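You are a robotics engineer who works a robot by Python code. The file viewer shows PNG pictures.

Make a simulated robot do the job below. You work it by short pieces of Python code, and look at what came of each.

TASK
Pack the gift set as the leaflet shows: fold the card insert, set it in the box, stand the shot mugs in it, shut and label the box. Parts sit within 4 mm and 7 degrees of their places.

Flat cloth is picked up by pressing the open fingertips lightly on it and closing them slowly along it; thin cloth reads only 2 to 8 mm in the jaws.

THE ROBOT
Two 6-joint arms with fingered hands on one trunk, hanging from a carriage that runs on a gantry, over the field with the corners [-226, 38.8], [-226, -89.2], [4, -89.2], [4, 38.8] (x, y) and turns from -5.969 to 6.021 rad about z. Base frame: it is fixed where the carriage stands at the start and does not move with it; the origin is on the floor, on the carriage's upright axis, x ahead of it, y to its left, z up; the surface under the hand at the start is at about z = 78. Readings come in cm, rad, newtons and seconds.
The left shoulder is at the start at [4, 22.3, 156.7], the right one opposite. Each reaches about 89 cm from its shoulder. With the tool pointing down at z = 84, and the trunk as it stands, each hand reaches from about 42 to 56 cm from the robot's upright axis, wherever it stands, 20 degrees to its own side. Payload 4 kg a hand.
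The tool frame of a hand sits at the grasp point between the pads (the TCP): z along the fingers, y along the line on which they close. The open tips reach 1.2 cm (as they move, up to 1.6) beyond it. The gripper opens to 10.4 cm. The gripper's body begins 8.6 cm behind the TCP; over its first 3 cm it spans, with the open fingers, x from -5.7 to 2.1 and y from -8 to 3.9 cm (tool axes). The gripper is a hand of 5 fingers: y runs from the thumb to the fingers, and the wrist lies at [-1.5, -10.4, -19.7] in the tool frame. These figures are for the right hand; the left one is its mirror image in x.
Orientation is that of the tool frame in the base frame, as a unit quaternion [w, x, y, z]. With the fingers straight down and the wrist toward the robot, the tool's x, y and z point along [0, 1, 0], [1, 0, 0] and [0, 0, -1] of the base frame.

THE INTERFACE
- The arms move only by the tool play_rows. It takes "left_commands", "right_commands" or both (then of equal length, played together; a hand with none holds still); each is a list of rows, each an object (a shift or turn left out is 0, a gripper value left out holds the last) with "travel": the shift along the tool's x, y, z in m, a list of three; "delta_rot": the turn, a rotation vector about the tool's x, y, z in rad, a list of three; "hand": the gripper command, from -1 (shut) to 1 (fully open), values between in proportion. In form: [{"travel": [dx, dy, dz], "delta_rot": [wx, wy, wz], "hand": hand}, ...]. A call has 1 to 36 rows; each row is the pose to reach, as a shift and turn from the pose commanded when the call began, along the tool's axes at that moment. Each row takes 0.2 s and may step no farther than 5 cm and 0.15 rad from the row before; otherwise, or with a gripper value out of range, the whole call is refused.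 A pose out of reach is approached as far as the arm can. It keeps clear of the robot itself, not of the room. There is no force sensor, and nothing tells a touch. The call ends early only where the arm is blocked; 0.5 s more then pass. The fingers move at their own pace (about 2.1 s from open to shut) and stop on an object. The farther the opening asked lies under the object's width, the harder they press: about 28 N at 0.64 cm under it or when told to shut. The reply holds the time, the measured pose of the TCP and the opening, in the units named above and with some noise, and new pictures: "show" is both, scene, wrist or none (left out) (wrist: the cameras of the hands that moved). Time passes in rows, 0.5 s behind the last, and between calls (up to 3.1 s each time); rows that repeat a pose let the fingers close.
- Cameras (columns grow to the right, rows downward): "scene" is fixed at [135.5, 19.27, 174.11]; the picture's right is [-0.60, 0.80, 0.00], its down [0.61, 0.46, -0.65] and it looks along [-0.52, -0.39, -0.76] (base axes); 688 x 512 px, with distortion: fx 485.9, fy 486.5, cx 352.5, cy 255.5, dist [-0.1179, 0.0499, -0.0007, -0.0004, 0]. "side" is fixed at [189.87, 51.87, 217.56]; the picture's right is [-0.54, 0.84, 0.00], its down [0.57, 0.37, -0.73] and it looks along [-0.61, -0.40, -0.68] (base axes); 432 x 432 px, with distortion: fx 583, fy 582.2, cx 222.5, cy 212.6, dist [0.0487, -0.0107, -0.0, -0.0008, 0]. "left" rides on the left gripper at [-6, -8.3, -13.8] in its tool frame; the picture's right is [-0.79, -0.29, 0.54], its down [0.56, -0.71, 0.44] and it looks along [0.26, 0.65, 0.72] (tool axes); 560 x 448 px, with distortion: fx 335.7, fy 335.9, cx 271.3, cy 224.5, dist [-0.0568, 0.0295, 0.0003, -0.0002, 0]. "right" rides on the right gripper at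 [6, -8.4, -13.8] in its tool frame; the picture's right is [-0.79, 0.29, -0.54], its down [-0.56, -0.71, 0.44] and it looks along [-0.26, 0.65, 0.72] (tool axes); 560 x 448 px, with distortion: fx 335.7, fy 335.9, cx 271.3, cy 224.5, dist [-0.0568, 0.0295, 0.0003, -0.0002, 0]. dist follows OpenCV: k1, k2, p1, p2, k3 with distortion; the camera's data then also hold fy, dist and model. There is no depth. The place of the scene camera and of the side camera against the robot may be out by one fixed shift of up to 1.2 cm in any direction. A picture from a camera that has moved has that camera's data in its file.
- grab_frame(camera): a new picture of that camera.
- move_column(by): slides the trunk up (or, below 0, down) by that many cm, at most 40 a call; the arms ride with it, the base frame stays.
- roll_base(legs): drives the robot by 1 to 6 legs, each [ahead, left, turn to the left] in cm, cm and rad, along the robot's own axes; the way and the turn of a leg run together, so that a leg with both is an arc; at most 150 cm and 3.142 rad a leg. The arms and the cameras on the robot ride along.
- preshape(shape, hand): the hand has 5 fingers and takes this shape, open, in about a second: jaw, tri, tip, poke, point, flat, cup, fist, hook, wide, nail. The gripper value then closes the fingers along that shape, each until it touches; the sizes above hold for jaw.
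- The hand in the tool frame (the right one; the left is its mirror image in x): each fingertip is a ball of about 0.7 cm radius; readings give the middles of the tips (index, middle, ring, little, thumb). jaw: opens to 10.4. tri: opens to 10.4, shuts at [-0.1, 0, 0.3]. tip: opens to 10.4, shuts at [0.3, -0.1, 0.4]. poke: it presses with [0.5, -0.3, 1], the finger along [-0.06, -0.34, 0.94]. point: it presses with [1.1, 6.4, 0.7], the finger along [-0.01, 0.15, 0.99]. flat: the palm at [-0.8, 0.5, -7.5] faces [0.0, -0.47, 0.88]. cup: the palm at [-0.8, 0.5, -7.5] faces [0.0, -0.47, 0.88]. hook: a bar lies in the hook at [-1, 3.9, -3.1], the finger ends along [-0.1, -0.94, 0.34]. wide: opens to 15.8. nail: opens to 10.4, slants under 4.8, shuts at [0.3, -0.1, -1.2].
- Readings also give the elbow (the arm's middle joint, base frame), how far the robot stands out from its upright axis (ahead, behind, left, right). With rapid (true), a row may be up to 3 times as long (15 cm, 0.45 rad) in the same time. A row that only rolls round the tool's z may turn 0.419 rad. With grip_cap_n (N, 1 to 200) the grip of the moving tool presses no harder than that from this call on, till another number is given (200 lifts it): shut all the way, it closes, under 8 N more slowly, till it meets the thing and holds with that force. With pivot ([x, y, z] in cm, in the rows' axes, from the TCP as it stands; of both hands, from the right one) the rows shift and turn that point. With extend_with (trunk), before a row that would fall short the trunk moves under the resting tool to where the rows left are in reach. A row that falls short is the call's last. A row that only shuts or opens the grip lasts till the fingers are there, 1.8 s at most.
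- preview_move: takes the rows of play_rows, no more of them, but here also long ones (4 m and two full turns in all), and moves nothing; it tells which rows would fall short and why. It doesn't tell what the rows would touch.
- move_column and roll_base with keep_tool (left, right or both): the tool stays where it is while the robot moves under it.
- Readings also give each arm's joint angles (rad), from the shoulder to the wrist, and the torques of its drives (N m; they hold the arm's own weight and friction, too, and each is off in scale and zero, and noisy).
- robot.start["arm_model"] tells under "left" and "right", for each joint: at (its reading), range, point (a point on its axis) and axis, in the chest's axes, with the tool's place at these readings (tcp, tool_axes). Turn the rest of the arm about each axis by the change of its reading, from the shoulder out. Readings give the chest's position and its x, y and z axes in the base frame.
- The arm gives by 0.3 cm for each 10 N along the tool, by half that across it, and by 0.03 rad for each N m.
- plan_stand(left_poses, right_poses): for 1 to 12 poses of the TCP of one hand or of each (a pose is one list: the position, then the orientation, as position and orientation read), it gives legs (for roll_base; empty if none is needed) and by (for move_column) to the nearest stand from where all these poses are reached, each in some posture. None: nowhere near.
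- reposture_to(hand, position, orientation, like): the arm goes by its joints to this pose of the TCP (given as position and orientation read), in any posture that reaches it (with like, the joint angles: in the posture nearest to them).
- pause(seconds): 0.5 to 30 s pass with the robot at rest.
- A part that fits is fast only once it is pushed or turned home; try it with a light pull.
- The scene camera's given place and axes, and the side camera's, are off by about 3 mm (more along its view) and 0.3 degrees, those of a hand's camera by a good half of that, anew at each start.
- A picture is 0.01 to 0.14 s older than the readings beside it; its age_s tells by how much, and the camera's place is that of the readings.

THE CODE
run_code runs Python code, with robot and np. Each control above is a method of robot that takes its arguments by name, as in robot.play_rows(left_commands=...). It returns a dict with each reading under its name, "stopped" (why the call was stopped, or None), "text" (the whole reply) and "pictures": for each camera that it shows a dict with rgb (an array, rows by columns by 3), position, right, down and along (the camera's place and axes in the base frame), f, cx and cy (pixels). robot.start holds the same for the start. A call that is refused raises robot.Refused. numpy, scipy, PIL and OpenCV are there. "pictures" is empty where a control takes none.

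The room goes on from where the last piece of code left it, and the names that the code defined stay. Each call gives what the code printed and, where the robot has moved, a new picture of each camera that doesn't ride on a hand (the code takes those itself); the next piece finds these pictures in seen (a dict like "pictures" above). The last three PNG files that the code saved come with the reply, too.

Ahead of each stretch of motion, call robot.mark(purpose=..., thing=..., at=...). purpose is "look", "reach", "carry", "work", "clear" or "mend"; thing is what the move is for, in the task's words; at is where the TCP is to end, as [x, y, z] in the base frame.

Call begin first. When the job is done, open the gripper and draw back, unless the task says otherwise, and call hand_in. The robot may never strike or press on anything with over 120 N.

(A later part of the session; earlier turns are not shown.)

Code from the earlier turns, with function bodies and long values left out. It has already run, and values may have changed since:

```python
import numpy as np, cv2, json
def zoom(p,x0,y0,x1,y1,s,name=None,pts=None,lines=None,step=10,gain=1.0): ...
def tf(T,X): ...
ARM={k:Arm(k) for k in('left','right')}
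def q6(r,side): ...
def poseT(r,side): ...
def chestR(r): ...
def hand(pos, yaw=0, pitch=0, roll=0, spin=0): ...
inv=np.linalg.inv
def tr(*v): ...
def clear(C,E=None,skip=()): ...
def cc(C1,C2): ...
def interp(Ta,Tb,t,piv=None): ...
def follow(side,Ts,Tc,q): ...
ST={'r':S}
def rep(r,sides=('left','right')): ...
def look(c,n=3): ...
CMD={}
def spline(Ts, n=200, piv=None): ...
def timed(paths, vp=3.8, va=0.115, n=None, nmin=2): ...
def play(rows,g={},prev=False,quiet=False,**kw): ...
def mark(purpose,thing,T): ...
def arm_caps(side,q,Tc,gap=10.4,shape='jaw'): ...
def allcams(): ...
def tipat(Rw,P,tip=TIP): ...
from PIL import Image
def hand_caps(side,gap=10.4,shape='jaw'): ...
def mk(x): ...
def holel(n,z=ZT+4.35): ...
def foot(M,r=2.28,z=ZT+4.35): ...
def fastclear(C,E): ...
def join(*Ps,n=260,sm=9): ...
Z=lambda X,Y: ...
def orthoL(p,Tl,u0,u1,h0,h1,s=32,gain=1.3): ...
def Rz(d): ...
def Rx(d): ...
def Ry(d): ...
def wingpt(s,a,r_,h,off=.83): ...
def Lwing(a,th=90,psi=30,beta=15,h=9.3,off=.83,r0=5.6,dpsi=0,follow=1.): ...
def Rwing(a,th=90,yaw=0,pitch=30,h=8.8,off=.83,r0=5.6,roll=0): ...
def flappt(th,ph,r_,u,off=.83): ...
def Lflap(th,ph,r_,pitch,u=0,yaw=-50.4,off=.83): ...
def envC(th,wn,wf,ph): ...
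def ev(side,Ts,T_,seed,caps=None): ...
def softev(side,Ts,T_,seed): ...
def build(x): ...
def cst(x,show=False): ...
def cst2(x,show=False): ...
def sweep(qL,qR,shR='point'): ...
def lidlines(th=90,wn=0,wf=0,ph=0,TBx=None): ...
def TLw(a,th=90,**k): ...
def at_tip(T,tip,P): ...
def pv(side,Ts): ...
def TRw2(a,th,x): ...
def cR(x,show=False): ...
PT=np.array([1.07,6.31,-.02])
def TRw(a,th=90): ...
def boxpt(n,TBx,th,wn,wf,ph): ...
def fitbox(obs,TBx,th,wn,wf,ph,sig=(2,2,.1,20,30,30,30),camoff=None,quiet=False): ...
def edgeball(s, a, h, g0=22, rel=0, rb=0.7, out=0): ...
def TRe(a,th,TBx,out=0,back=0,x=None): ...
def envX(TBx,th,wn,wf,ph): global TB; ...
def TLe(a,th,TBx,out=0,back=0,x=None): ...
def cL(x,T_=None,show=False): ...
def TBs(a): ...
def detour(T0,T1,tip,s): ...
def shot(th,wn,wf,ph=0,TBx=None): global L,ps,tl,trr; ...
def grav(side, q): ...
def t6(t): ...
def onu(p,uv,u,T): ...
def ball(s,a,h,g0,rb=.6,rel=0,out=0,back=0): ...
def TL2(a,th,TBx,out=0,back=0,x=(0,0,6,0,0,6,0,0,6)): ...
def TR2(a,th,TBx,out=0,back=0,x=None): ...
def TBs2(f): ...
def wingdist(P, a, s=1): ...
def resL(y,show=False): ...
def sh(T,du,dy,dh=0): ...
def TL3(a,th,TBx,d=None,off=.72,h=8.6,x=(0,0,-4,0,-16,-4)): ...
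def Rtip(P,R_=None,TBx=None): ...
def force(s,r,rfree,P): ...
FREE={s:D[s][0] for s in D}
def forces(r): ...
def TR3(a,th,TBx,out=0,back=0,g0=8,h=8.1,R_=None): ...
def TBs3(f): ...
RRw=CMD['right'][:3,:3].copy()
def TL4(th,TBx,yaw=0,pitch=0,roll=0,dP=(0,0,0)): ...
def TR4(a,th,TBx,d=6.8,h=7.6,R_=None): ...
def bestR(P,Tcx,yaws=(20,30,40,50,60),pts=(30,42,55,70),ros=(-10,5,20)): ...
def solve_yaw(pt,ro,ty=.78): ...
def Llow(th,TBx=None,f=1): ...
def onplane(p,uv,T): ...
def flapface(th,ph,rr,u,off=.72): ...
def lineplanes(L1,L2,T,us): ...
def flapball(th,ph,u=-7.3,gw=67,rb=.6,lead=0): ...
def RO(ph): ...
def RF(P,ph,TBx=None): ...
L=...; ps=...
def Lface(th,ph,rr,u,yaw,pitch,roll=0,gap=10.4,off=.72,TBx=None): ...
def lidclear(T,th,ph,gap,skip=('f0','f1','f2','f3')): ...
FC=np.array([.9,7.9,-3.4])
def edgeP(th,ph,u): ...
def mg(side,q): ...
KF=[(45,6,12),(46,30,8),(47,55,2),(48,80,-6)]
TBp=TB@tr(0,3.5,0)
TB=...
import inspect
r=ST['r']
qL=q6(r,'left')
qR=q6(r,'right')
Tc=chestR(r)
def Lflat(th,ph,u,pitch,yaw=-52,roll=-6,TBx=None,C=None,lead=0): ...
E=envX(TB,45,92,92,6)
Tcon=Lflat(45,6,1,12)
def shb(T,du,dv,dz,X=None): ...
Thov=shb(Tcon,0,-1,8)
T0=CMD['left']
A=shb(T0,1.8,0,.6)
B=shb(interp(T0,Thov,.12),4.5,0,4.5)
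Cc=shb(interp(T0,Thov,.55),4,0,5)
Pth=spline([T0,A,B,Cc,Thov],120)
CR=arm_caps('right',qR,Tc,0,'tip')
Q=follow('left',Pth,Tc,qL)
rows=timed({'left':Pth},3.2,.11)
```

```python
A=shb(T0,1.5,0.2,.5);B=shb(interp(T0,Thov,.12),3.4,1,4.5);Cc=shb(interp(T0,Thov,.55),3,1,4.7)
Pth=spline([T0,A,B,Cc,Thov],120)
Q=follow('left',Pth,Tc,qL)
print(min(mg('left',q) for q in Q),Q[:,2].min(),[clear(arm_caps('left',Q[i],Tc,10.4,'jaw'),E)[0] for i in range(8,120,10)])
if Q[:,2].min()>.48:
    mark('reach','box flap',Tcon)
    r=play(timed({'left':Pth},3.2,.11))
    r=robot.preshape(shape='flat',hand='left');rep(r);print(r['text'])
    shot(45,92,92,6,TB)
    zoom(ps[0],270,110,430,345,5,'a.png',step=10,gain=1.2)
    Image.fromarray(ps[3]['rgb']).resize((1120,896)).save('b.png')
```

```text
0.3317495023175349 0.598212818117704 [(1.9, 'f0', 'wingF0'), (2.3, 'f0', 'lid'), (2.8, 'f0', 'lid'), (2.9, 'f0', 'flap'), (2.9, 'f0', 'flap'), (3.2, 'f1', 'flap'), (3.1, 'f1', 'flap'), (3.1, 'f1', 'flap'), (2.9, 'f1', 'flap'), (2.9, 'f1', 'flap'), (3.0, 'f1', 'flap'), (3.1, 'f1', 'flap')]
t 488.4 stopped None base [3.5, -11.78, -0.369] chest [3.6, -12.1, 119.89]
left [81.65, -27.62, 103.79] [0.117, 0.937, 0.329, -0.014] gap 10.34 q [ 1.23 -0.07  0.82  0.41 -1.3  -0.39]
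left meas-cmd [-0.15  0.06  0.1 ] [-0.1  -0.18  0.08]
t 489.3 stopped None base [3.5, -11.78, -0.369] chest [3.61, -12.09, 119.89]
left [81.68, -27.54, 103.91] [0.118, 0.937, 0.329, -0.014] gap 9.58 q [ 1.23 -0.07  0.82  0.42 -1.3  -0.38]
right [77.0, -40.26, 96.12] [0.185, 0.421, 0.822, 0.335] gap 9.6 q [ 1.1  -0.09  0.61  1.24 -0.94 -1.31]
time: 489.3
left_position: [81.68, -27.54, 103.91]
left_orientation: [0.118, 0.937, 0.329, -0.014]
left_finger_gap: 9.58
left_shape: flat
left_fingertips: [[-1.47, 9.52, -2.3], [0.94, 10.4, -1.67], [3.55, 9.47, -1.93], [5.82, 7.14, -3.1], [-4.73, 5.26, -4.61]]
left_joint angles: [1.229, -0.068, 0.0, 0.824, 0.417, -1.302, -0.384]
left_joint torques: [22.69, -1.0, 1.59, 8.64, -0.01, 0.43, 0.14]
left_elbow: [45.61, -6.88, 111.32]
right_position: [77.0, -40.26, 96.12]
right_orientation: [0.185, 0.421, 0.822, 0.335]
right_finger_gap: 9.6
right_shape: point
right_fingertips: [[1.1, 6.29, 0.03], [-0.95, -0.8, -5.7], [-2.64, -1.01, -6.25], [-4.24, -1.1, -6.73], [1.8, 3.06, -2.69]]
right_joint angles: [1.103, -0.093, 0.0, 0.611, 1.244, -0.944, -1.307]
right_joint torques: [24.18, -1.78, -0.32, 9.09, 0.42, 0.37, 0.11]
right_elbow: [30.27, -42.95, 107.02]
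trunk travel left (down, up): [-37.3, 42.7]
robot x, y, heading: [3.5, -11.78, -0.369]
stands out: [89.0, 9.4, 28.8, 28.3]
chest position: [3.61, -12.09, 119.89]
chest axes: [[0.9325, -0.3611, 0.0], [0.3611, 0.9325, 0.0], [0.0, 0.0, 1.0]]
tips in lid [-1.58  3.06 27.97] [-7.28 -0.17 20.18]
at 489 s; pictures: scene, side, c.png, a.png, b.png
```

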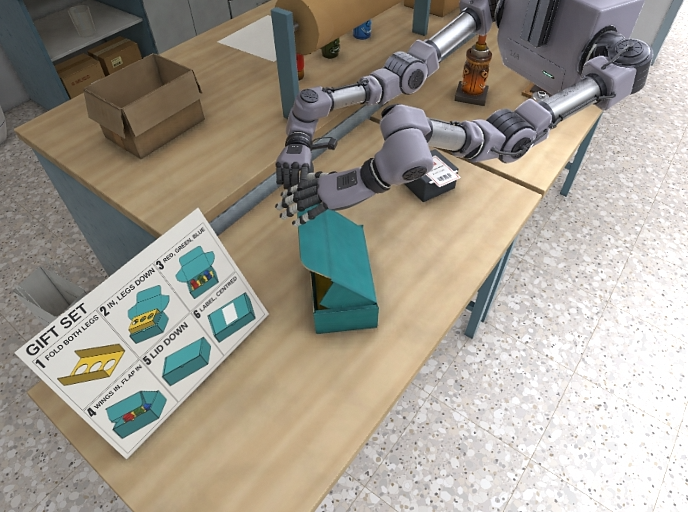

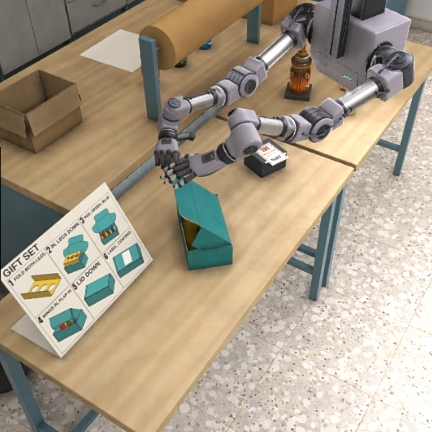

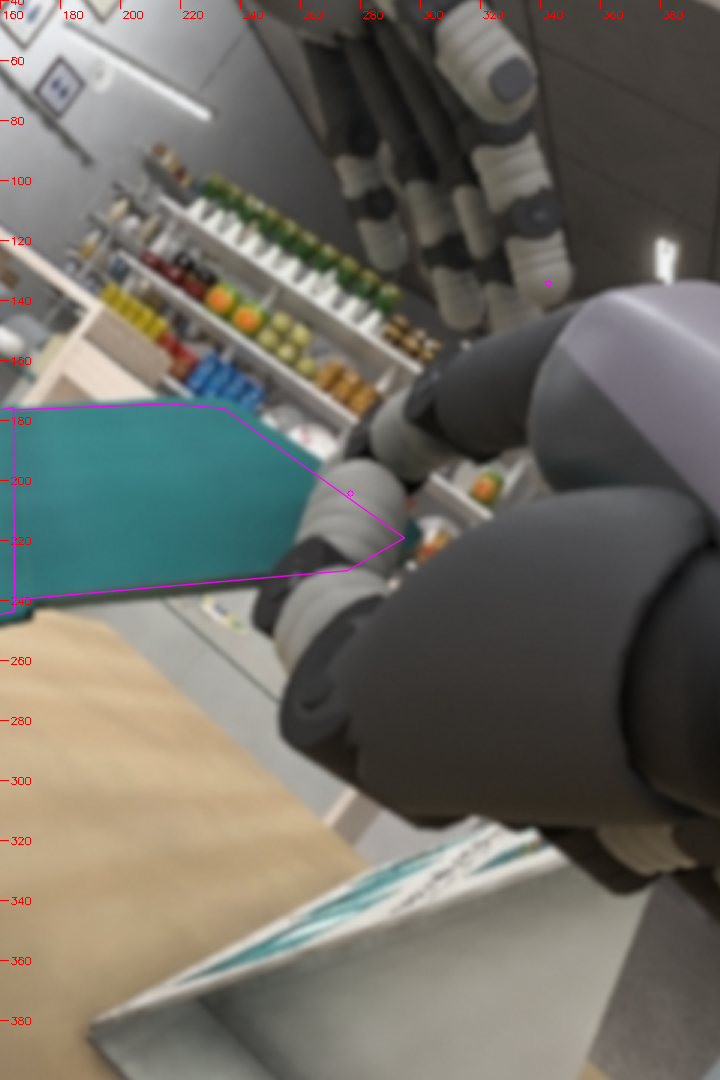

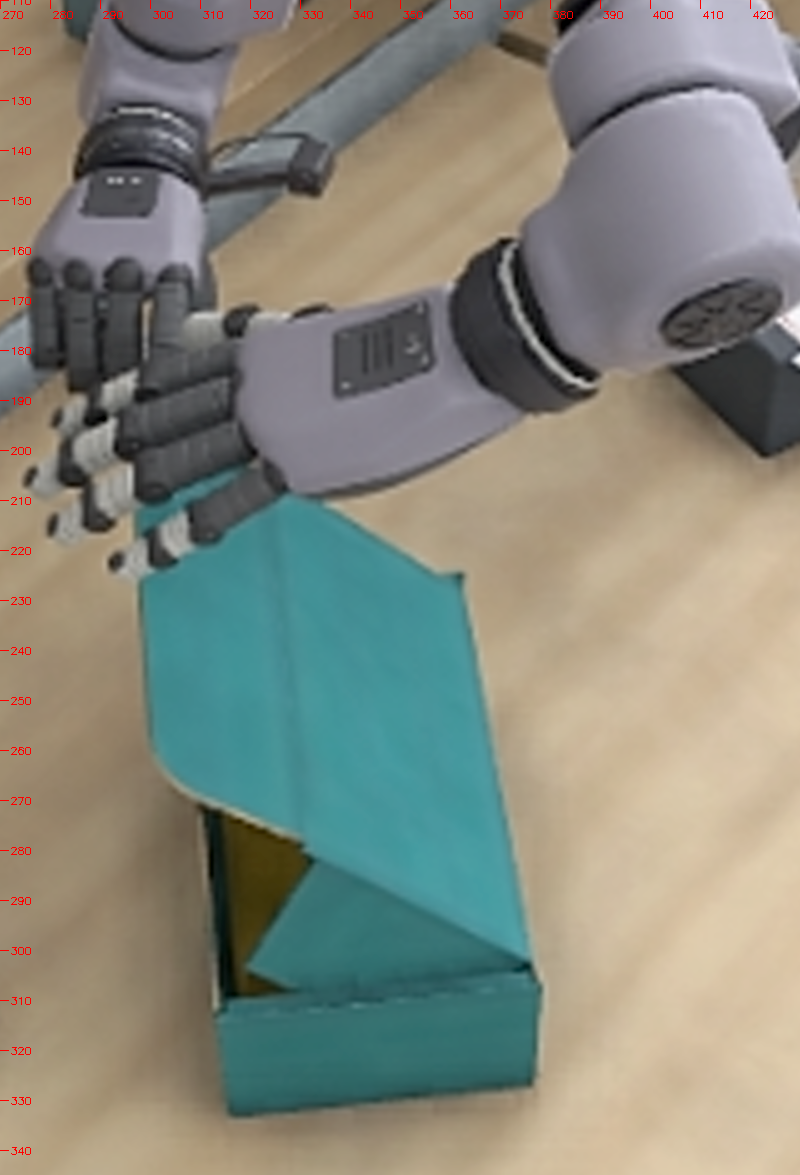

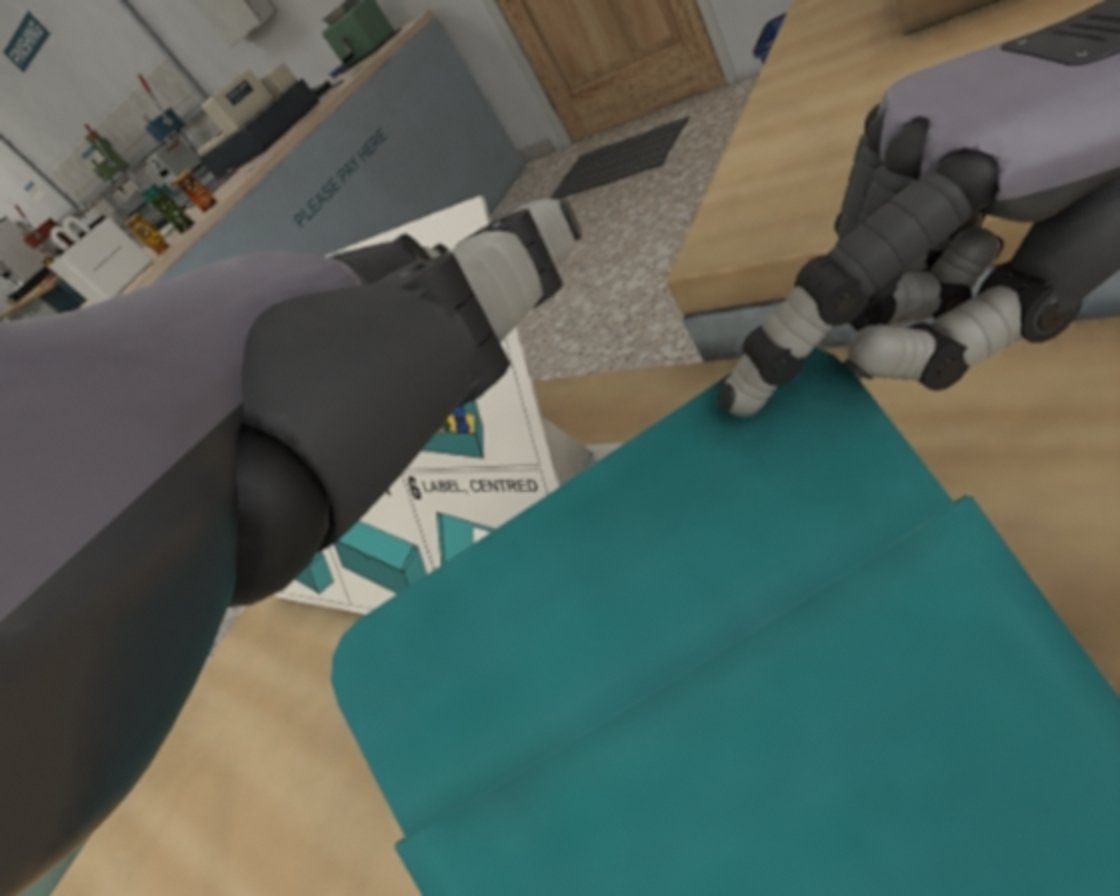

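```python
r=ST['r'];FREE['left']=(q6(r,'left'),r['left_joint torques']);qL=q6(r,'left')
FT=np.array(r['left_fingertips']);FB=np.array([[-1.3,2.6,-9.3],[.8,2.8,-9.4],[2.9,2.5,-9.5],[4.8,2.0,-9.8],[-1.5,-3.4,-11.5]])
_hc_prev=hand_caps
def hand_caps(side,gap=10.4,shape='jaw'):
    if shape!='flat':return _hc_prev(side,gap,shape)
    m=np.array([1 if side=='left' else -1,1,1]);C=[c for c in _hc_prev(side,10.4,'jaw') if c[3] in('palm','flange','cam')]
    for i,n in enumerate(['f0','f1','f2','f3','th']):
        mid=FB[i]+(FT[i]-FB[i])*.52;C+=[(FB[i]*m,mid*m,1.0 if i<4 else 1.5,n),(mid*m,FT[i]*m,.75,n)]
    return C
FS=np.array([0,.701,.713]);FN=np.array([0,-.713,.701])
def segline(a,b,P,d):
    t=np.linspace(0,1,60)[:,None];X=a+(b-a)*t-P;X=X-np.outer(X@d,d);D=np.linalg.norm(X,axis=1);return D.min(),(1-t[D.argmin(),0])*np.linalg.norm(b-a)
def Lflat(th,ph,u,pitch,yaw=-52,roll=-6,TBx=None,s0=2.9,lead=0,show=False):
    X=TB if TBx is None else TBx;P=edgeP(th,ph,u);e=P-np.array([u,6.9,8.27]);Pw=tf(X,P);R_=hand([0,0,0],yaw=yaw,pitch=pitch,roll=roll)[:3,:3]
    d=R_.T@X[:3,0];n=-5
    for _ in range(12):
        C=np.array([.94,0,0])+s0*FS+n*FN;ds=[segline(FB[i],FT[i],C,d) for i in range(5)];n-=min(x[0] for x in ds[:3])-.77
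    if show:print('gaps/overhang',[(round(a-.77,2),round(b,1)) for a,b in ds],'C',C.round(2))
    return tipat(R_,Pw-lead*X[:3,:3]@e/np.linalg.norm(e),C)
for yaw,roll in[(-52,-6),(-48,-6),(-52,0),(-46,0),(-46,-4),(-56,-6),(-42,0),(-42,-6),(-50,-10)]:
    T=Lflat(45,6,1,10,yaw,roll,show=True);q,e=ARM['left'].ik(inv(Tc)@T,qL)
    T2=Lflat(48,80,1,-4,yaw,roll,TBp);q2,e2=ARM['left'].ik(inv(Tc)@T2,qL);print(yaw,roll,round(e,2),q.round(2),round(e2,2),q2.round(2))
```

```text
gaps/overhang [(np.float64(0.33), np.float64(1.8)), (np.float64(0.46), np.float64(3.1)), (np.float64(0.0), np.float64(2.6)), (np.float64(-0.61), np.float64(0.6)), (np.float64(2.51), np.float64(0.0))] C [ 0.94  7.28 -3.09]
-52 -6 0.01 [ 1.15 -0.07  0.76  0.42 -1.21 -0.44] 0.01 [ 1.16 -0.07  0.62  0.32 -1.3  -0.46]
gaps/overhang [(np.float64(0.54), np.float64(2.0)), (np.float64(0.57), np.float64(3.1)), (np.float64(0.0), np.float64(2.6)), (np.float64(-0.48), np.float64(0.3)), (np.float64(2.2), np.float64(0.0))] C [ 0.94  7.2  -3.02]
-48 -6 0.01 [ 1.12 -0.09  0.82  0.34 -1.21 -0.35] 0.0 [ 1.12 -0.09  0.7   0.27 -1.31 -0.37]
gaps/overhang [(np.float64(0.0), np.float64(2.0)), (np.float64(0.32), np.float64(3.1)), (np.float64(0.07), np.float64(2.6)), (np.float64(-0.68), np.float64(0.3)), (np.float64(2.29), np.float64(0.0))] C [ 0.94  7.37 -3.18]
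-52 0 0.01 [ 1.12 -0.09  0.82  0.32 -1.2  -0.47] 0.0 [ 1.1  -0.1   0.72  0.2  -1.3  -0.46]
gaps/overhang [(np.float64(0.23), np.float64(2.2)), (np.float64(0.41), np.float64(3.1)), (np.float64(-0.0), np.float64(2.3)), (np.float64(-0.56), np.float64(0.0)), (np.float64(1.73), np.float64(0.0))] C [ 0.94  7.31 -3.12]
-46 0 0.0 [ 1.07 -0.13  0.89  0.2  -1.19 -0.34] 0.0 [ 1.06 -0.13  0.79  0.12 -1.31 -0.33]
gaps/overhang [(np.float64(0.5), np.float64(2.0)), (np.float64(0.55), np.float64(3.1)), (np.float64(-0.0), np.float64(2.4)), (np.float64(-0.48), np.float64(0.1)), (np.float64(1.93), np.float64(0.0))] C [ 0.94  7.21 -3.03]
-46 -4 0.0 [ 1.09 -0.12  0.86  0.27 -1.2  -0.32] 0.0 [ 1.08 -0.11  0.75  0.2  -1.31 -0.33]
gaps/overhang [(np.float64(0.13), np.float64(1.7)), (np.float64(0.36), np.float64(3.1)), (np.float64(0.0), np.float64(2.8)), (np.float64(-0.74), np.float64(0.9)), (np.float64(2.83), np.float64(0.0))] C [ 0.94  7.35 -3.16]
-56 -6 0.0 [ 1.21 -0.05  0.65  0.49 -1.2  -0.55] 0.0 [ 1.23 -0.05  0.48  0.37 -1.27 -0.56]
gaps/overhang [(np.float64(0.43), np.float64(2.3)), (np.float64(0.52), np.float64(3.1)), (np.float64(-0.0), np.float64(2.3)), (np.float64(-0.29), np.float64(0.0)), (np.float64(1.37), np.float64(0.0))] C [ 0.94  7.24 -3.05]
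-42 0 0.0 [ 1.06 -0.16  0.91  0.12 -1.18 -0.26] 0.0 [ 1.04 -0.15  0.82  0.06 -1.3  -0.25]
gaps/overhang [(np.float64(0.83), np.float64(2.2)), (np.float64(0.72), np.float64(3.1)), (np.float64(0.0), np.float64(2.3)), (np.float64(-0.3), np.float64(0.0)), (np.float64(1.8), np.float64(0.0))] C [ 0.94  7.09 -2.9 ]
-42 -6 0.0 [ 1.08 -0.13  0.89  0.22 -1.19 -0.22] 0.0 [ 1.07 -0.12  0.77  0.18 -1.31 -0.24]
gaps/overhang [(np.float64(0.71), np.float64(1.8)), (np.float64(0.65), np.float64(3.3)), (np.float64(-0.0), np.float64(2.8)), (np.float64(-0.44), np.float64(0.7)), (np.float64(2.59), np.float64(0.0))] C [ 0.94  7.14 -2.96]
-50 -10 0.02 [ 1.16 -0.06  0.75  0.45 -1.21 -0.38] 0.01 [ 1.18 -0.06  0.57  0.37 -1.3  -0.42]
at 489 s; pictures: none, as the robot has not moved
```

```python
YW,RL_,S0=-53,-4,2.5
Tcon=Lflat(45,6,1,10,YW,RL_,s0=S0,lead=-.35,show=True)
Tpre=Lflat(45,6,1,10,YW,RL_,s0=S0,lead=-2.6)
Pth=spline([CMD['left'],shb(Tpre,0,.3,.5),Tcon],80)
Q=follow('left',Pth,Tc,qL);E=envX(TB,45,92,92,6);CR=arm_caps('right',qR,Tc,0,'tip')
for i in range(0,80,13):
    C=arm_caps('left',Q[i],Tc,10.4,'flat');print(i,Q[i].round(2),clear(C,E)[:2],cc(C,CR))
print(tf(inv(TB),tf(Tcon,FT)).round(1),tf(inv(TB),tf(poseT(ST['r'],'right'),np.array(ST['r']['right_fingertips']))).round(1))
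```

```text
gaps/overhang [(np.float64(0.13), np.float64(2.2)), (np.float64(0.35), np.float64(3.7)), (np.float64(-0.0), np.float64(3.1)), (np.float64(-0.71), np.float64(1.0)), (np.float64(2.12), np.float64(0.0))] C [ 0.94  7.08 -3.45]
0 [ 1.25 -0.07  0.79  0.42 -1.29 -0.39] [(6.4, 'f3', 'flap'), (11.8, 'f1', 'leaflet2')] (10.3, 'th', 'f0')
13 [ 1.28 -0.07  0.68  0.42 -1.23 -0.43] [(5.2, 'f3', 'flap'), (10.7, 'f1', 'leaflet2')] (9.3, 'th', 'f0')
26 [ 1.3  -0.08  0.6   0.41 -1.18 -0.46] [(4.1, 'f3', 'flap'), (10.0, 'f1', 'leaflet2')] (8.2, 'th', 'fc')
39 [ 1.31 -0.08  0.54  0.42 -1.15 -0.48] [(3.2, 'f3', 'flap'), (9.7, 'f1', 'leaflet2')] (7.4, 'th', 'fc')
52 [ 1.31 -0.08  0.51  0.42 -1.12 -0.5 ] [(2.3, 'f3', 'flap'), (8.8, 'th', 'lid')] (6.7, 'th', 'fc')
65 [ 1.27 -0.08  0.56  0.42 -1.12 -0.5 ] [(1.3, 'f3', 'flap'), (7.7, 'th', 'lid')] (6.4, 'th', 'fc')
78 [ 1.19 -0.08  0.69  0.41 -1.17 -0.49] [(-0.1, 'f3', 'flap'), (6.3, 'th', 'lid')] (6.4, 'th', 'fc')
[[ -1.7 -10.9  22.1]
 [  0.5 -12.2  21.5]
 [  3.2 -11.5  21.4]
 [  5.8  -9.3  22. ]
 [ -4.3  -6.   23.9]] [[ -7.3  -7.5  22.4]
 [-16.6  -8.2  21.5]
 [-17.3  -9.8  21.8]
 [-18.  -11.3  22.1]
 [-11.3  -6.2  22. ]]
at 489 s; pictures: none, as the robot has not moved
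```

```python
Pth=spline([CMD['left'],Tcon],60);Q=follow('left',Pth,Tc,qL);print(Q[:,2].min())
mark('reach','box flap',Tcon)
r=play(timed({'left':Pth},1.8,.08))
def shot2(th,ph,TBx=None):
    global ps,L
    ps=allcams();ps[0]=look('scene',6);r=ST['r'];X=TB if TBx is None else TBx
    L=lidlines(th,92,92,ph,X)+[tf(X,[[12.35,-6.95,0],[12.35,6.95,0],[12.35,6.95,8.23],[12.35,-6.95,8.23],[12.35,-6.95,0]]),tf(X,[[12.35,-6.95,8.23],[-12.35,-6.95,8.23],[-12.35,6.95,8.23]]),tf(X,[[-12.35,-6.95,8.23],[-12.35,-6.95,0],[-12.35,6.95,0],[-12.35,6.95,8.23]])]
    tl=tf(poseT(r,'left'),np.array(r['left_fingertips']));trr=tf(poseT(r,'right'),np.array(r['right_fingertips'][0]))
    print('left tips',tf(inv(X),tl).round(1).tolist(),'right',tf(inv(X),trr).round(2))
    a=zoom(ps[0],290,185,410,345,5,None,step=10,gain=1.2);b=zoom(ps[0],290,185,410,345,5,None,pts=list(tl)+[trr],lines=L,step=10,gain=1.2)
    Image.fromarray(np.hstack([a,b])).save('a.png')
    zoom(ps[3],0,0,560,448,2,'b.png',pts=list(tl)+[trr],lines=L,step=40)
    zoom(ps[2],60,40,400,400,3,'c.png',pts=list(tl)+[trr],lines=L,step=20)
shot2(45,6);print(r['left_fingertips'])
_=force('left',r,FREE['left'],tf(poseT(r,'left'),[1,7,-3.4]))
```

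```text
0.6966838033733062
t 491.2 stopped None base [3.5, -11.78, -0.369] chest [3.64, -12.12, 119.89]
left [81.81, -27.48, 96.2] [0.096, 0.943, 0.319, 0.0] gap 0.01 q [ 1.16 -0.08  0.73  0.4  -1.18 -0.48]
left meas-cmd [-0.08 -0.01 -0.03] [-0.06 -0.66  0.09]
left tips [[-1.8, -10.8, 22.4], [0.5, -12.3, 21.9], [3.1, -11.6, 22.0], [5.7, -9.3, 22.6], [-3.8, -6.2, 24.0]] right [-7.45 -7.65 22.35]
[[-1.47, 9.52, -2.53], [1.01, 10.62, -1.94], [3.48, 9.69, -2.38], [5.79, 7.36, -3.54], [-4.1, 5.52, -4.7]]
left dt [-2.73  0.08 -1.14 -0.25 -0.71  0.13] F on thing (box axes) [ 0.1  1.4 -2.9]
at 491 s; pictures: scene, side, a.png, b.png, c.png
```

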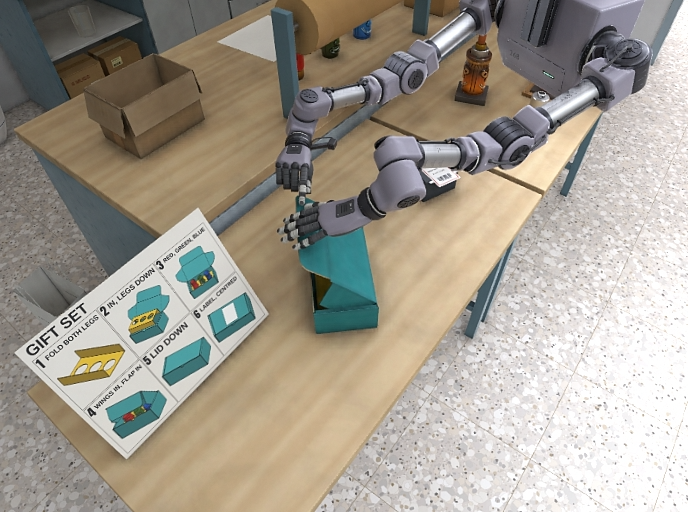

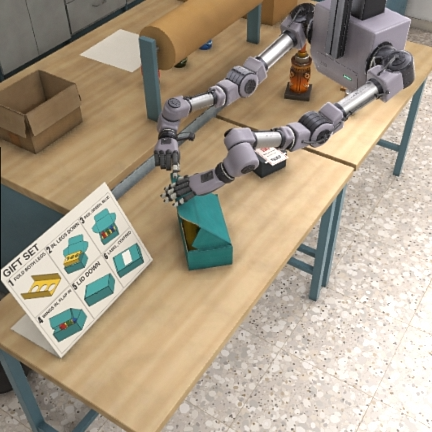

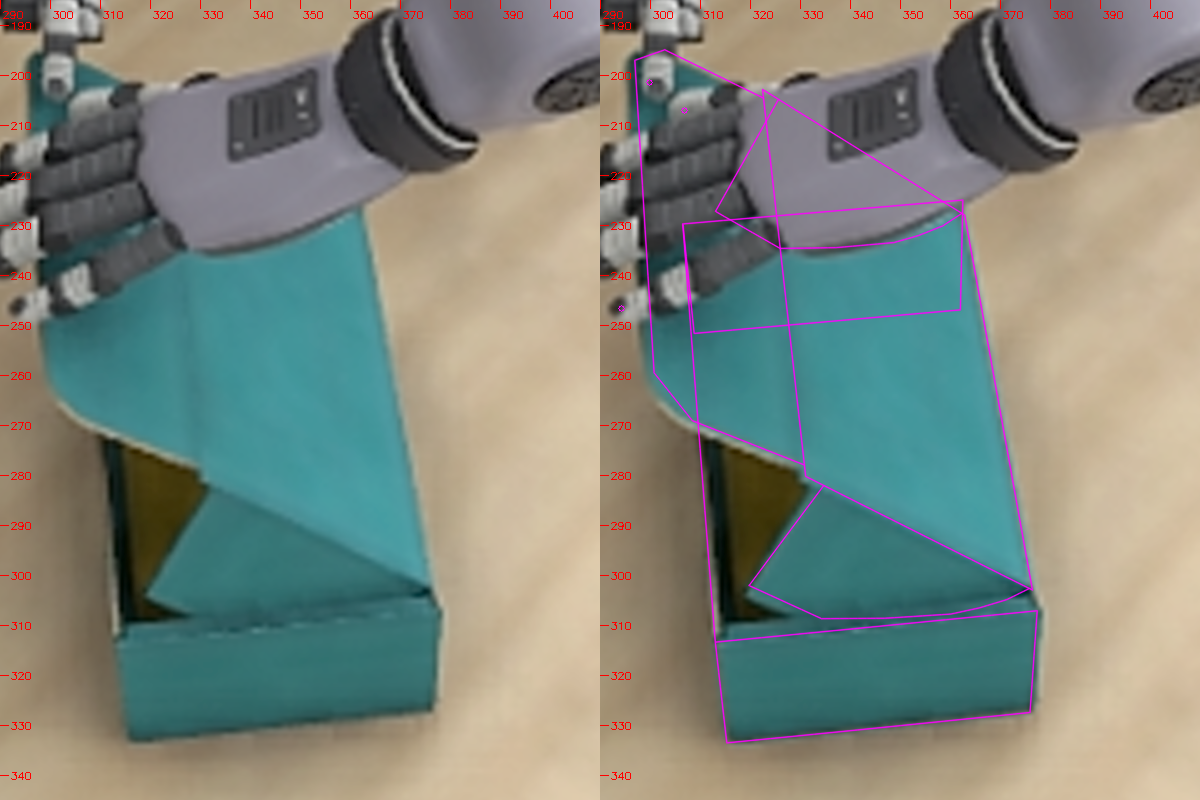

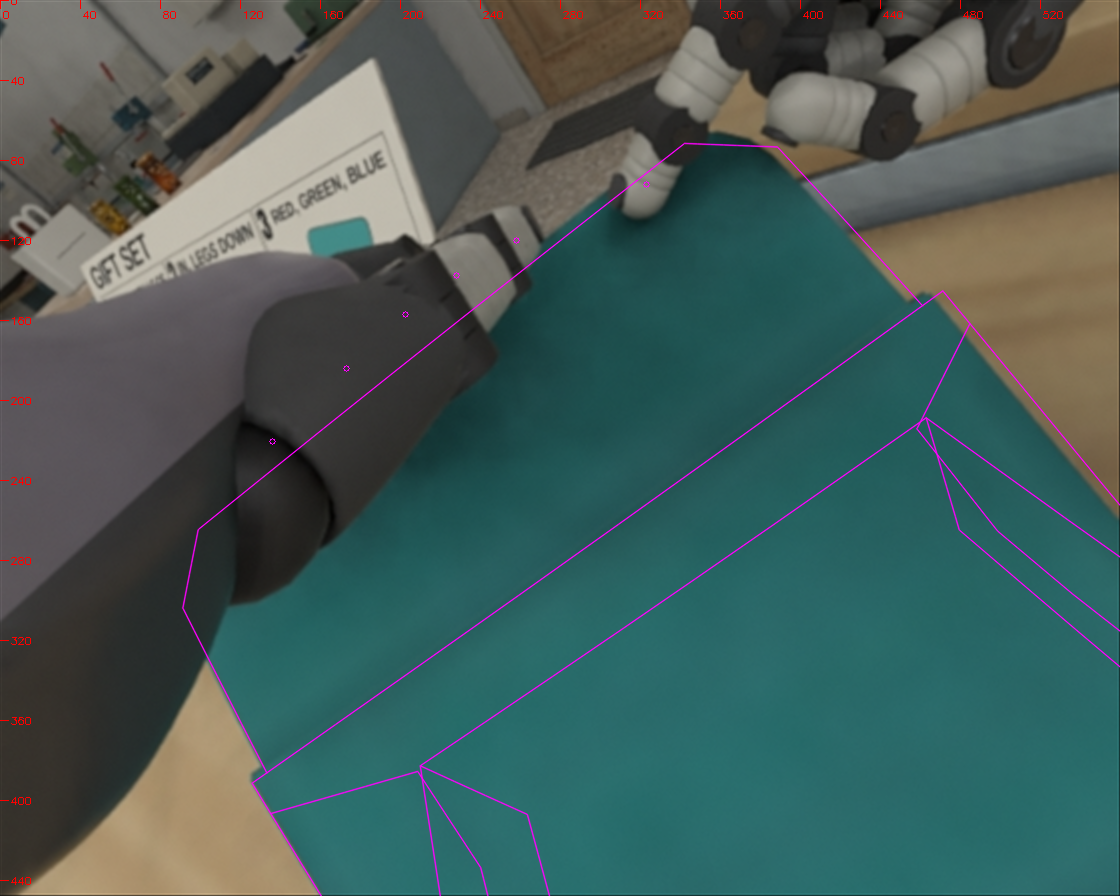

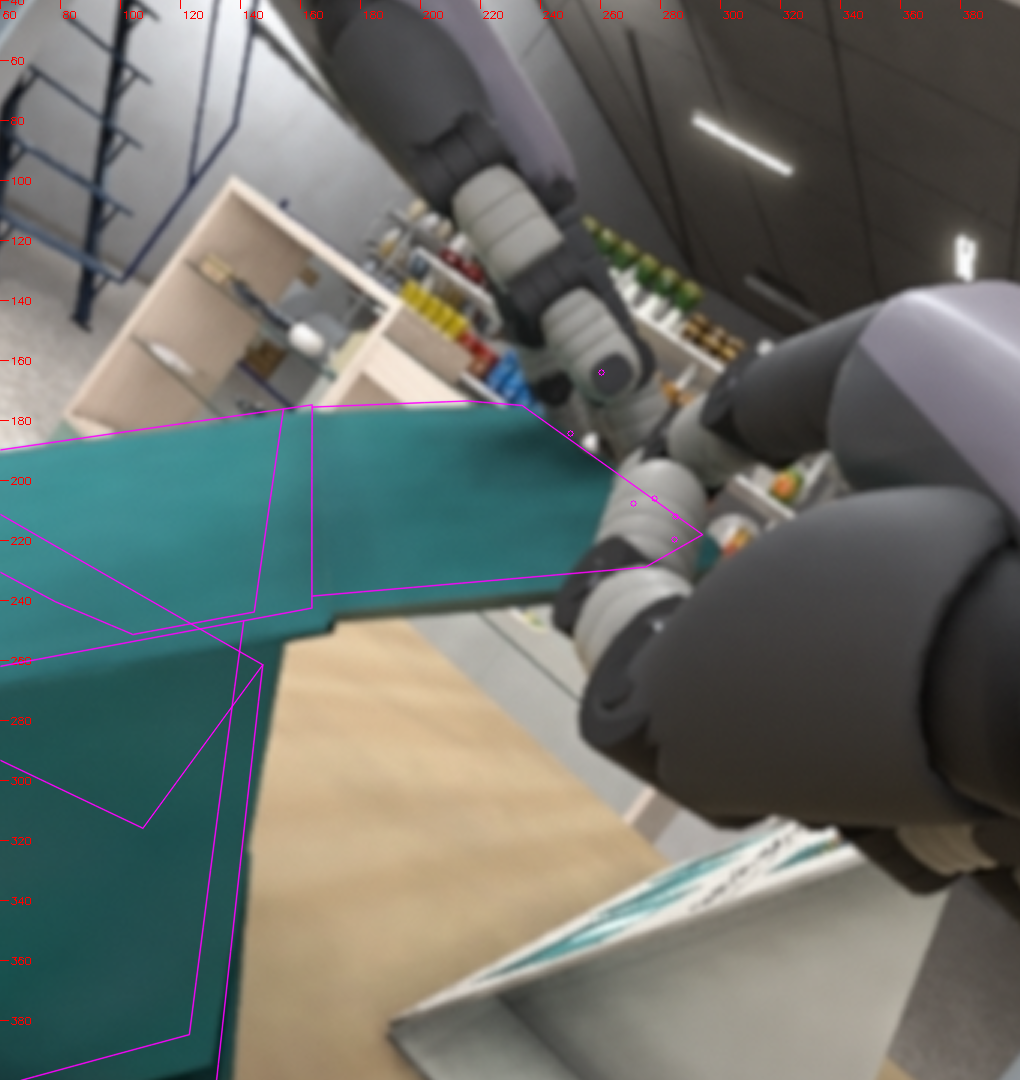

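```python
r=ST['r'];FT=np.array([[-1.47,9.52,-2.53],[1.01,10.62,-1.94],[3.48,9.69,-2.38],[5.79,7.36,-3.54],[-4.1,5.52,-4.7]]);qL=q6(r,'left');qR=q6(r,'right')
T1=Lflat(44.5,6,1,10,YW,RL_,s0=S0,lead=0,show=True);print(tf(inv(TB),T1[:3,3])-tf(inv(TB),CMD['left'][:3,3]))
for v in(-5,-4,-3,-1.5):print(v,bestR(tf(TBp,[-12.3,v,7.6]),Tc,yaws=(30,37,44),pts=(35,42,50,58),ros=(0,7,13))[:4])
print(tf(inv(TB),tf(CMD['right'],PT)),CMD['right'][:3,:3]-RRw)
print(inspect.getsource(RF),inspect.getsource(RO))
```

```text
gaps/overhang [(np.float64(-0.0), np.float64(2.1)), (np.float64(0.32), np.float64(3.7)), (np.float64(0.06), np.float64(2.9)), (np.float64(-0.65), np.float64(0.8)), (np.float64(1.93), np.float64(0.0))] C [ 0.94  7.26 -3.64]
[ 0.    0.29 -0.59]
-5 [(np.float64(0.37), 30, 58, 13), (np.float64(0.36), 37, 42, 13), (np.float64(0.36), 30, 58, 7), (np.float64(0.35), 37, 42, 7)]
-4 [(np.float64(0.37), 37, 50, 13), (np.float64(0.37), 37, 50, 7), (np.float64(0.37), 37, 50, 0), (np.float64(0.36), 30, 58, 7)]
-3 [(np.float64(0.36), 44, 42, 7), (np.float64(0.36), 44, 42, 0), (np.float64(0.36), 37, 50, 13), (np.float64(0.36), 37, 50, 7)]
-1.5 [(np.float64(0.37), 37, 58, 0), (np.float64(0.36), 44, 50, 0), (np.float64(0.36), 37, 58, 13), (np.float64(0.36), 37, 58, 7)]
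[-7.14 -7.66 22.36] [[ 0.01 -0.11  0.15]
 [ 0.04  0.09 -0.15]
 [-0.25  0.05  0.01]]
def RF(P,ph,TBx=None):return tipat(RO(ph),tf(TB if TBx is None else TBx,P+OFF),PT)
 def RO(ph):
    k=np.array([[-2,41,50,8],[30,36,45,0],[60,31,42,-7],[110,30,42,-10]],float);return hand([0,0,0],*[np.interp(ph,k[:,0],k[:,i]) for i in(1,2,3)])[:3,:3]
at 491 s; pictures: none, as the robot has not moved
```

```python
RW=hand([0,0,0],37,48,7)[:3,:3];VR=-4.2
R0=CMD['right'];Rh=Rtip([-12.6,VR,11.2],RW,TBp)
Ra=shb(R0,-.6,.4,.9);Rb=shb(R0,-4.6,.8,.6);Rc=Rtip([-14,VR-1,16],hand([0,0,0],39,49,7)[:3,:3],TBp)
PR=spline([R0,Ra,Rb,Rc,Rh],120,PT)
L1=Lflat(44.5,6,1,10,YW,RL_,s0=S0,lead=-.1);L2=shb(L1,0,1.8,0)
PL=[interp(CMD['left'],L1,min(1,t/.12)) if t<.3 else interp(L1,L2,(t-.3)/.7) for t in np.linspace(0,1,120)]
QR=follow('right',PR,Tc,qR);QL=follow('left',PL,Tc,qL)
def pointcaps(q):
    C=[c for c in arm_caps('right',q,Tc,0,'tip') if c[3] not in('f0','th')];T=Tc@ARM['right'].fk(q)
    return C+[(tf(T,a),tf(T,b),rr,n) for a,b,rr,n in[([1.3,2.6,-9.3],[1.2,5.6,-4.5],1.,'f0'),([1.2,5.6,-4.5],PT,.72,'f0'),([1.2,-3.6,-11.5],[2,-1,-6.3],1.4,'th'),([2,-1,-6.3],[1.8,3.06,-2.69],.8,'th')]]
for i in range(0,120,9):
    X=shb(TB,0,max(0,(i/119-.3)/.7)*1.8,0);E=envX(X,44.5,92,92,6);C=pointcaps(QR[i]);print(i,tf(inv(TB),tf(PR[i],PT)).round(1),QR[i].round(2),round(mg('right',QR[i]),2),clear(C,E)[:2],cc(C,arm_caps('left',QL[i],Tc,10.4,'flat')))
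```

```text
0 [-7.1 -7.7 22.4] [ 1.14 -0.09  0.55  1.26 -0.94 -1.33] 0.31 [(-0.3, 'f0', 'flap'), (4.7, 'th', 'lid')] (2.6, 'f0', 'th')
9 [-8.  -7.2 23.3] [ 1.04 -0.09  0.76  1.17 -0.98 -1.2 ] 0.31 [(0.7, 'f0', 'flap'), (5.2, 'th', 'lid')] (2.9, 'f0', 'th')
18 [-9.6 -7.1 23.2] [ 0.99 -0.08  0.86  1.16 -1.01 -1.16] 0.33 [(0.7, 'f0', 'flap'), (5.5, 'th', 'lid')] (4.5, 'f0', 'th')
27 [-11.2  -7.1  23.1] [ 0.95 -0.05  0.94  1.16 -1.04 -1.12] 0.35 [(0.7, 'f0', 'flap'), (6.1, 'f0', 'lid')] (6.1, 'f0', 'th')
36 [-12.1  -6.5  22.8] [ 0.9  -0.05  1.01  1.15 -1.06 -1.09] 0.36 [(1.4, 'f0', 'flap'), (5.6, 'f0', 'lid')] (6.9, 'f0', 'th')
45 [-12.8  -5.6  22.2] [ 0.86 -0.04  1.07  1.17 -1.08 -1.07] 0.36 [(1.8, 'f0', 'flap'), (4.8, 'f0', 'lid')] (7.7, 'f0', 'th')
54 [-13.3  -4.6  21.1] [ 0.82 -0.03  1.1   1.2  -1.09 -1.07] 0.37 [(2.2, 'f0', 'flap'), (3.9, 'f0', 'lid')] (8.5, 'f0', 'th')
63 [-13.8  -3.7  19.9] [ 0.78 -0.02  1.11  1.25 -1.09 -1.08] 0.38 [(2.4, 'f0', 'flap'), (2.9, 'f0', 'lid')] (9.4, 'f0', 'th')
72 [-14.1  -2.8  18.5] [ 0.76 -0.01  1.11  1.3  -1.09 -1.1 ] 0.39 [(2.3, 'f0', 'lid'), (2.7, 'f0', 'flap')] (10.3, 'f0', 'th')
81 [-14.1  -2.1  17.1] [ 0.74 -0.01  1.08  1.34 -1.09 -1.13] 0.39 [(2.2, 'f0', 'lid'), (2.3, 'f0', 'wingN0')] (11.1, 'f0', 'th')
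90 [-14.   -1.6  15.8] [ 0.73 -0.02  1.06  1.36 -1.08 -1.17] 0.39 [(1.9, 'f0', 'wingN0'), (2.1, 'f0', 'wingN1')] (11.7, 'f0', 'th')
99 [-13.6  -1.3  14.5] [ 0.72 -0.02  1.03  1.37 -1.07 -1.2 ] 0.38 [(1.6, 'f0', 'wingN0'), (1.6, 'f0', 'wingN1')] (12.3, 'f0', 'th')
108 [-13.2  -1.   13. ] [ 0.71 -0.03  1.    1.37 -1.05 -1.23] 0.37 [(1.2, 'f0', 'wingN0'), (1.2, 'f0', 'wingN1')] (13.1, 'f0', 'th')
117 [-12.7  -0.7  11.5] [ 0.71 -0.05  0.98  1.37 -1.02 -1.26] 0.36 [(0.8, 'f0', 'wingN1'), (0.8, 'f0', 'wingN2')] (13.9, 'f0', 'th')
at 491 s; pictures: none, as the robot has not moved
```

```python
mark('work','box',Rh)
r=play(timed({'left':PL,'right':PR},1.9,.1))
X=shb(TB,0,1.6,0);shot2(44.5,6,X);print(r['left_fingertips'])
_=force('left',r,FREE['left'],tf(poseT(r,'left'),[1,7,-3.4]))
FREE['right']=(q6(r,'right'),r['right_joint torques'])
```

```text
t 495.0 stopped None base [3.5, -11.78, -0.369] chest [3.76, -12.19, 119.88]
left [80.63, -26.04, 95.98] [0.095, 0.943, 0.319, 0.001] gap 9.63 q [ 1.07 -0.07  0.92  0.39 -1.27 -0.46]
right [68.31, -38.33, 84.46] [0.132, 0.427, 0.805, 0.389] gap 9.6 q [ 0.69 -0.05  0.99  1.36 -1.02 -1.27]
left meas-cmd [ 0.13 -0.02  0.27] [ 0.08 -0.73  0.1 ]
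right meas-cmd [-0.05  0.05 -0.04] [ 0.   -0.2   0.17]
left tips [[-1.7, -10.5, 22.2], [0.6, -12.0, 21.6], [3.2, -11.5, 21.8], [5.9, -9.2, 22.5], [-3.7, -6.0, 23.7]] right [-12.59  -2.19  11.18]
[[-1.48, 9.46, -2.54], [1.01, 10.62, -1.94], [3.52, 9.85, -2.43], [5.91, 7.51, -3.7], [-4.1, 5.52, -4.7]]
left dt [-3.95  0.51 -2.13 -0.24 -1.17  0.24] F on thing (box axes) [-0.1  1.7 -4.9]
at 495 s; pictures: scene, side, a.png, b.png, c.png
```

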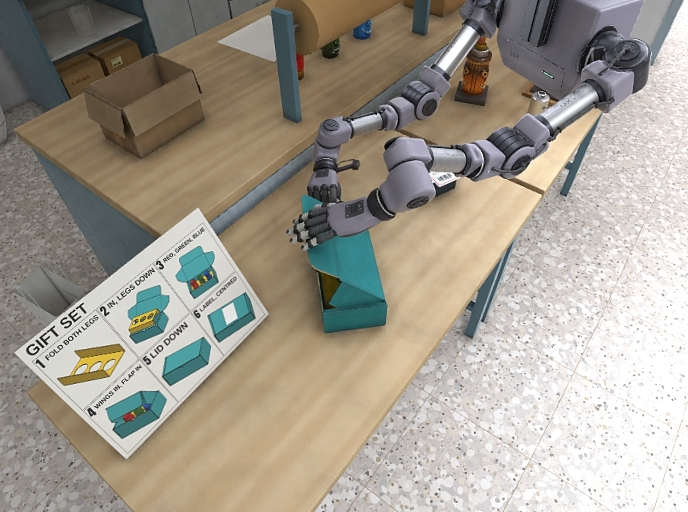

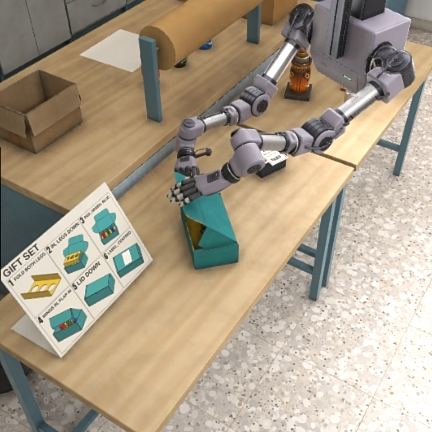

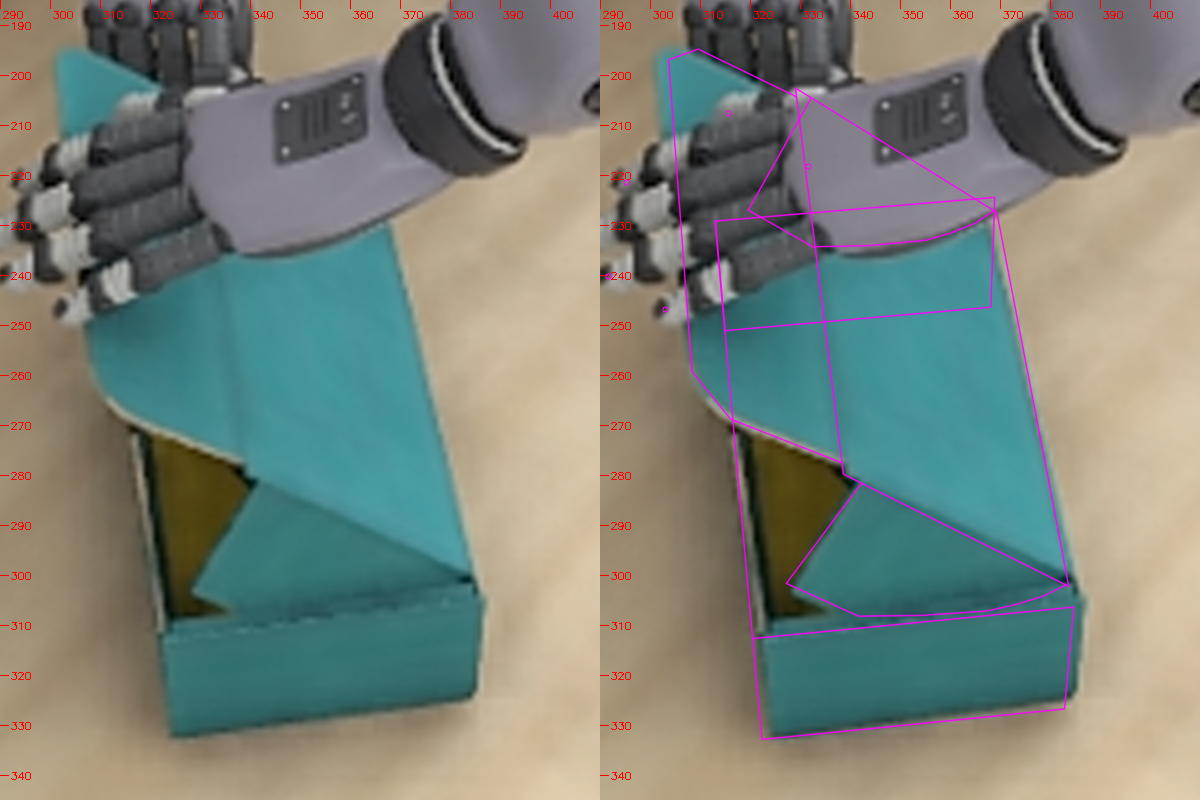

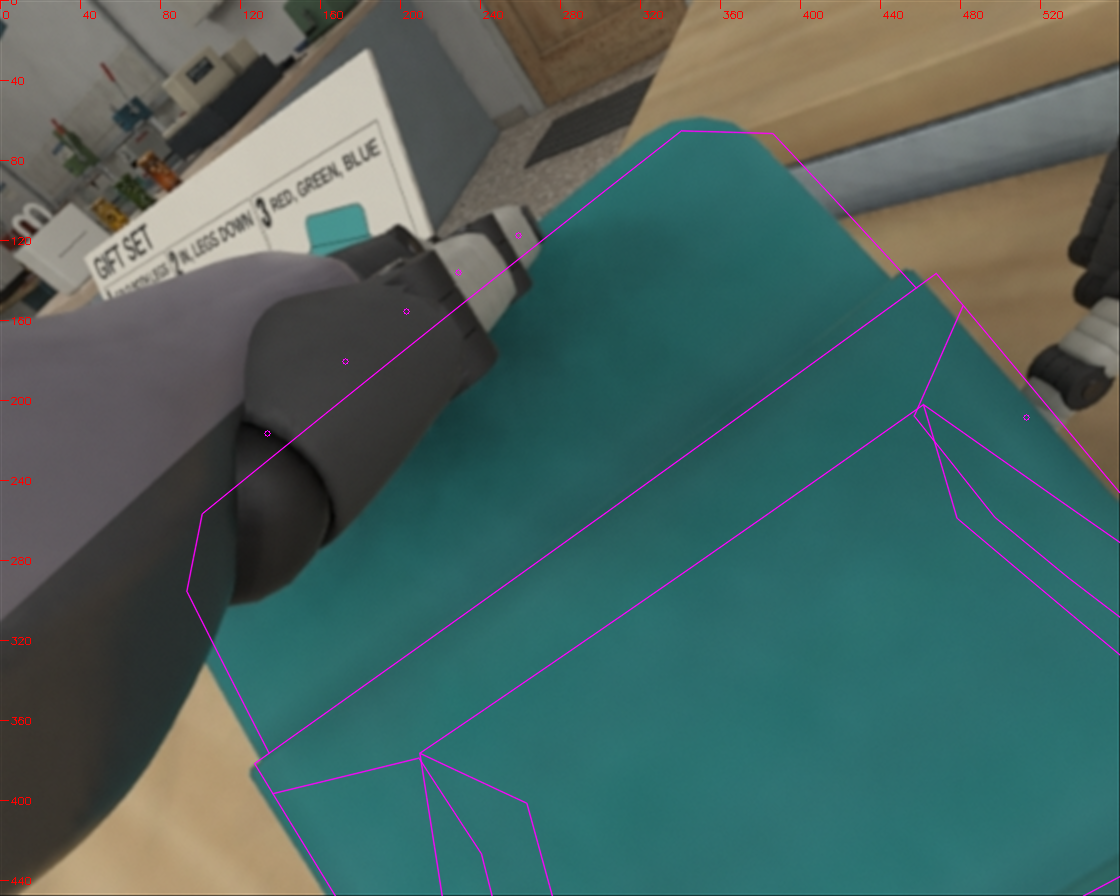

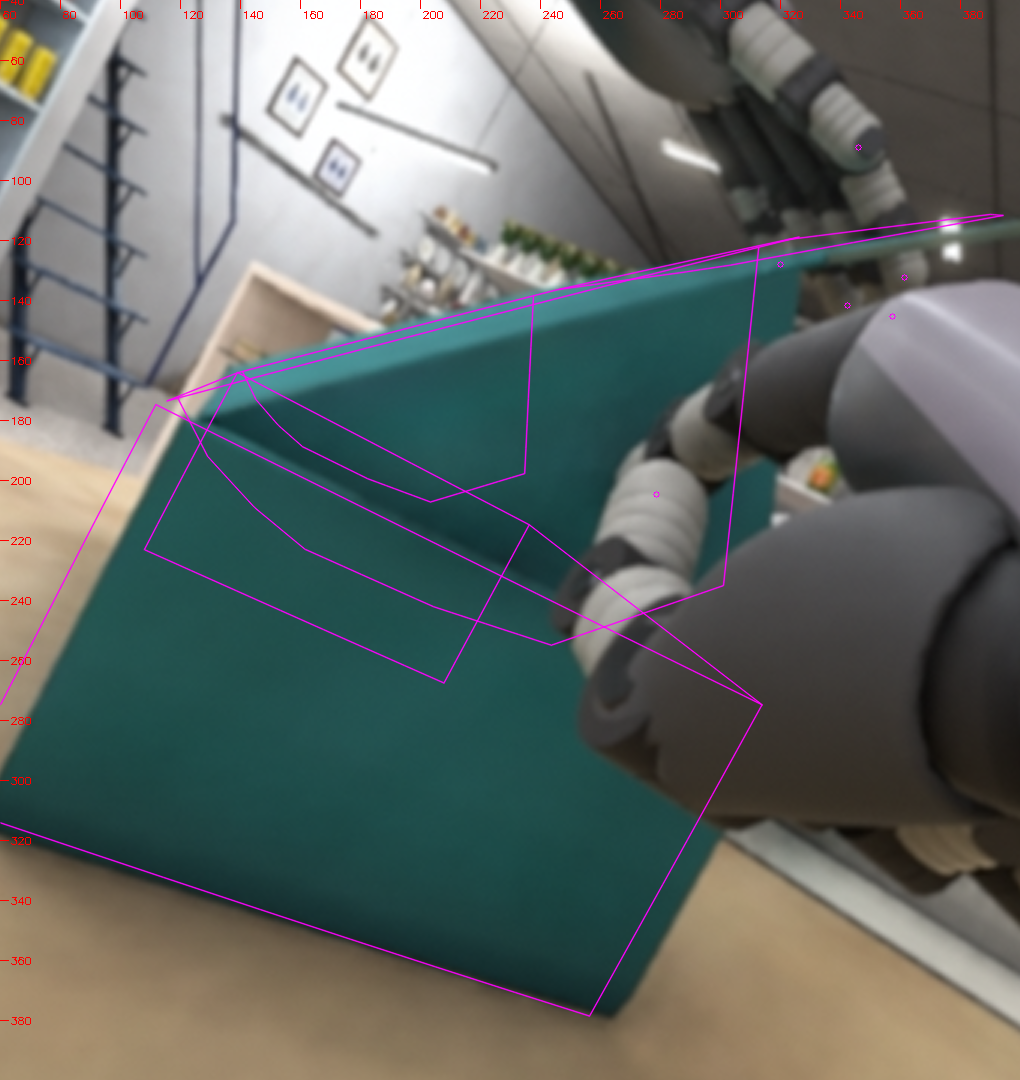

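```python
zoom(ps[0],310,260,395,340,11,'a.png',step=5,gain=1.3)
zoom(ps[2],0,100,400,420,3,'b.png',step=20,gain=1.8)
```

```text
at 495 s; pictures: a.png, b.png
```

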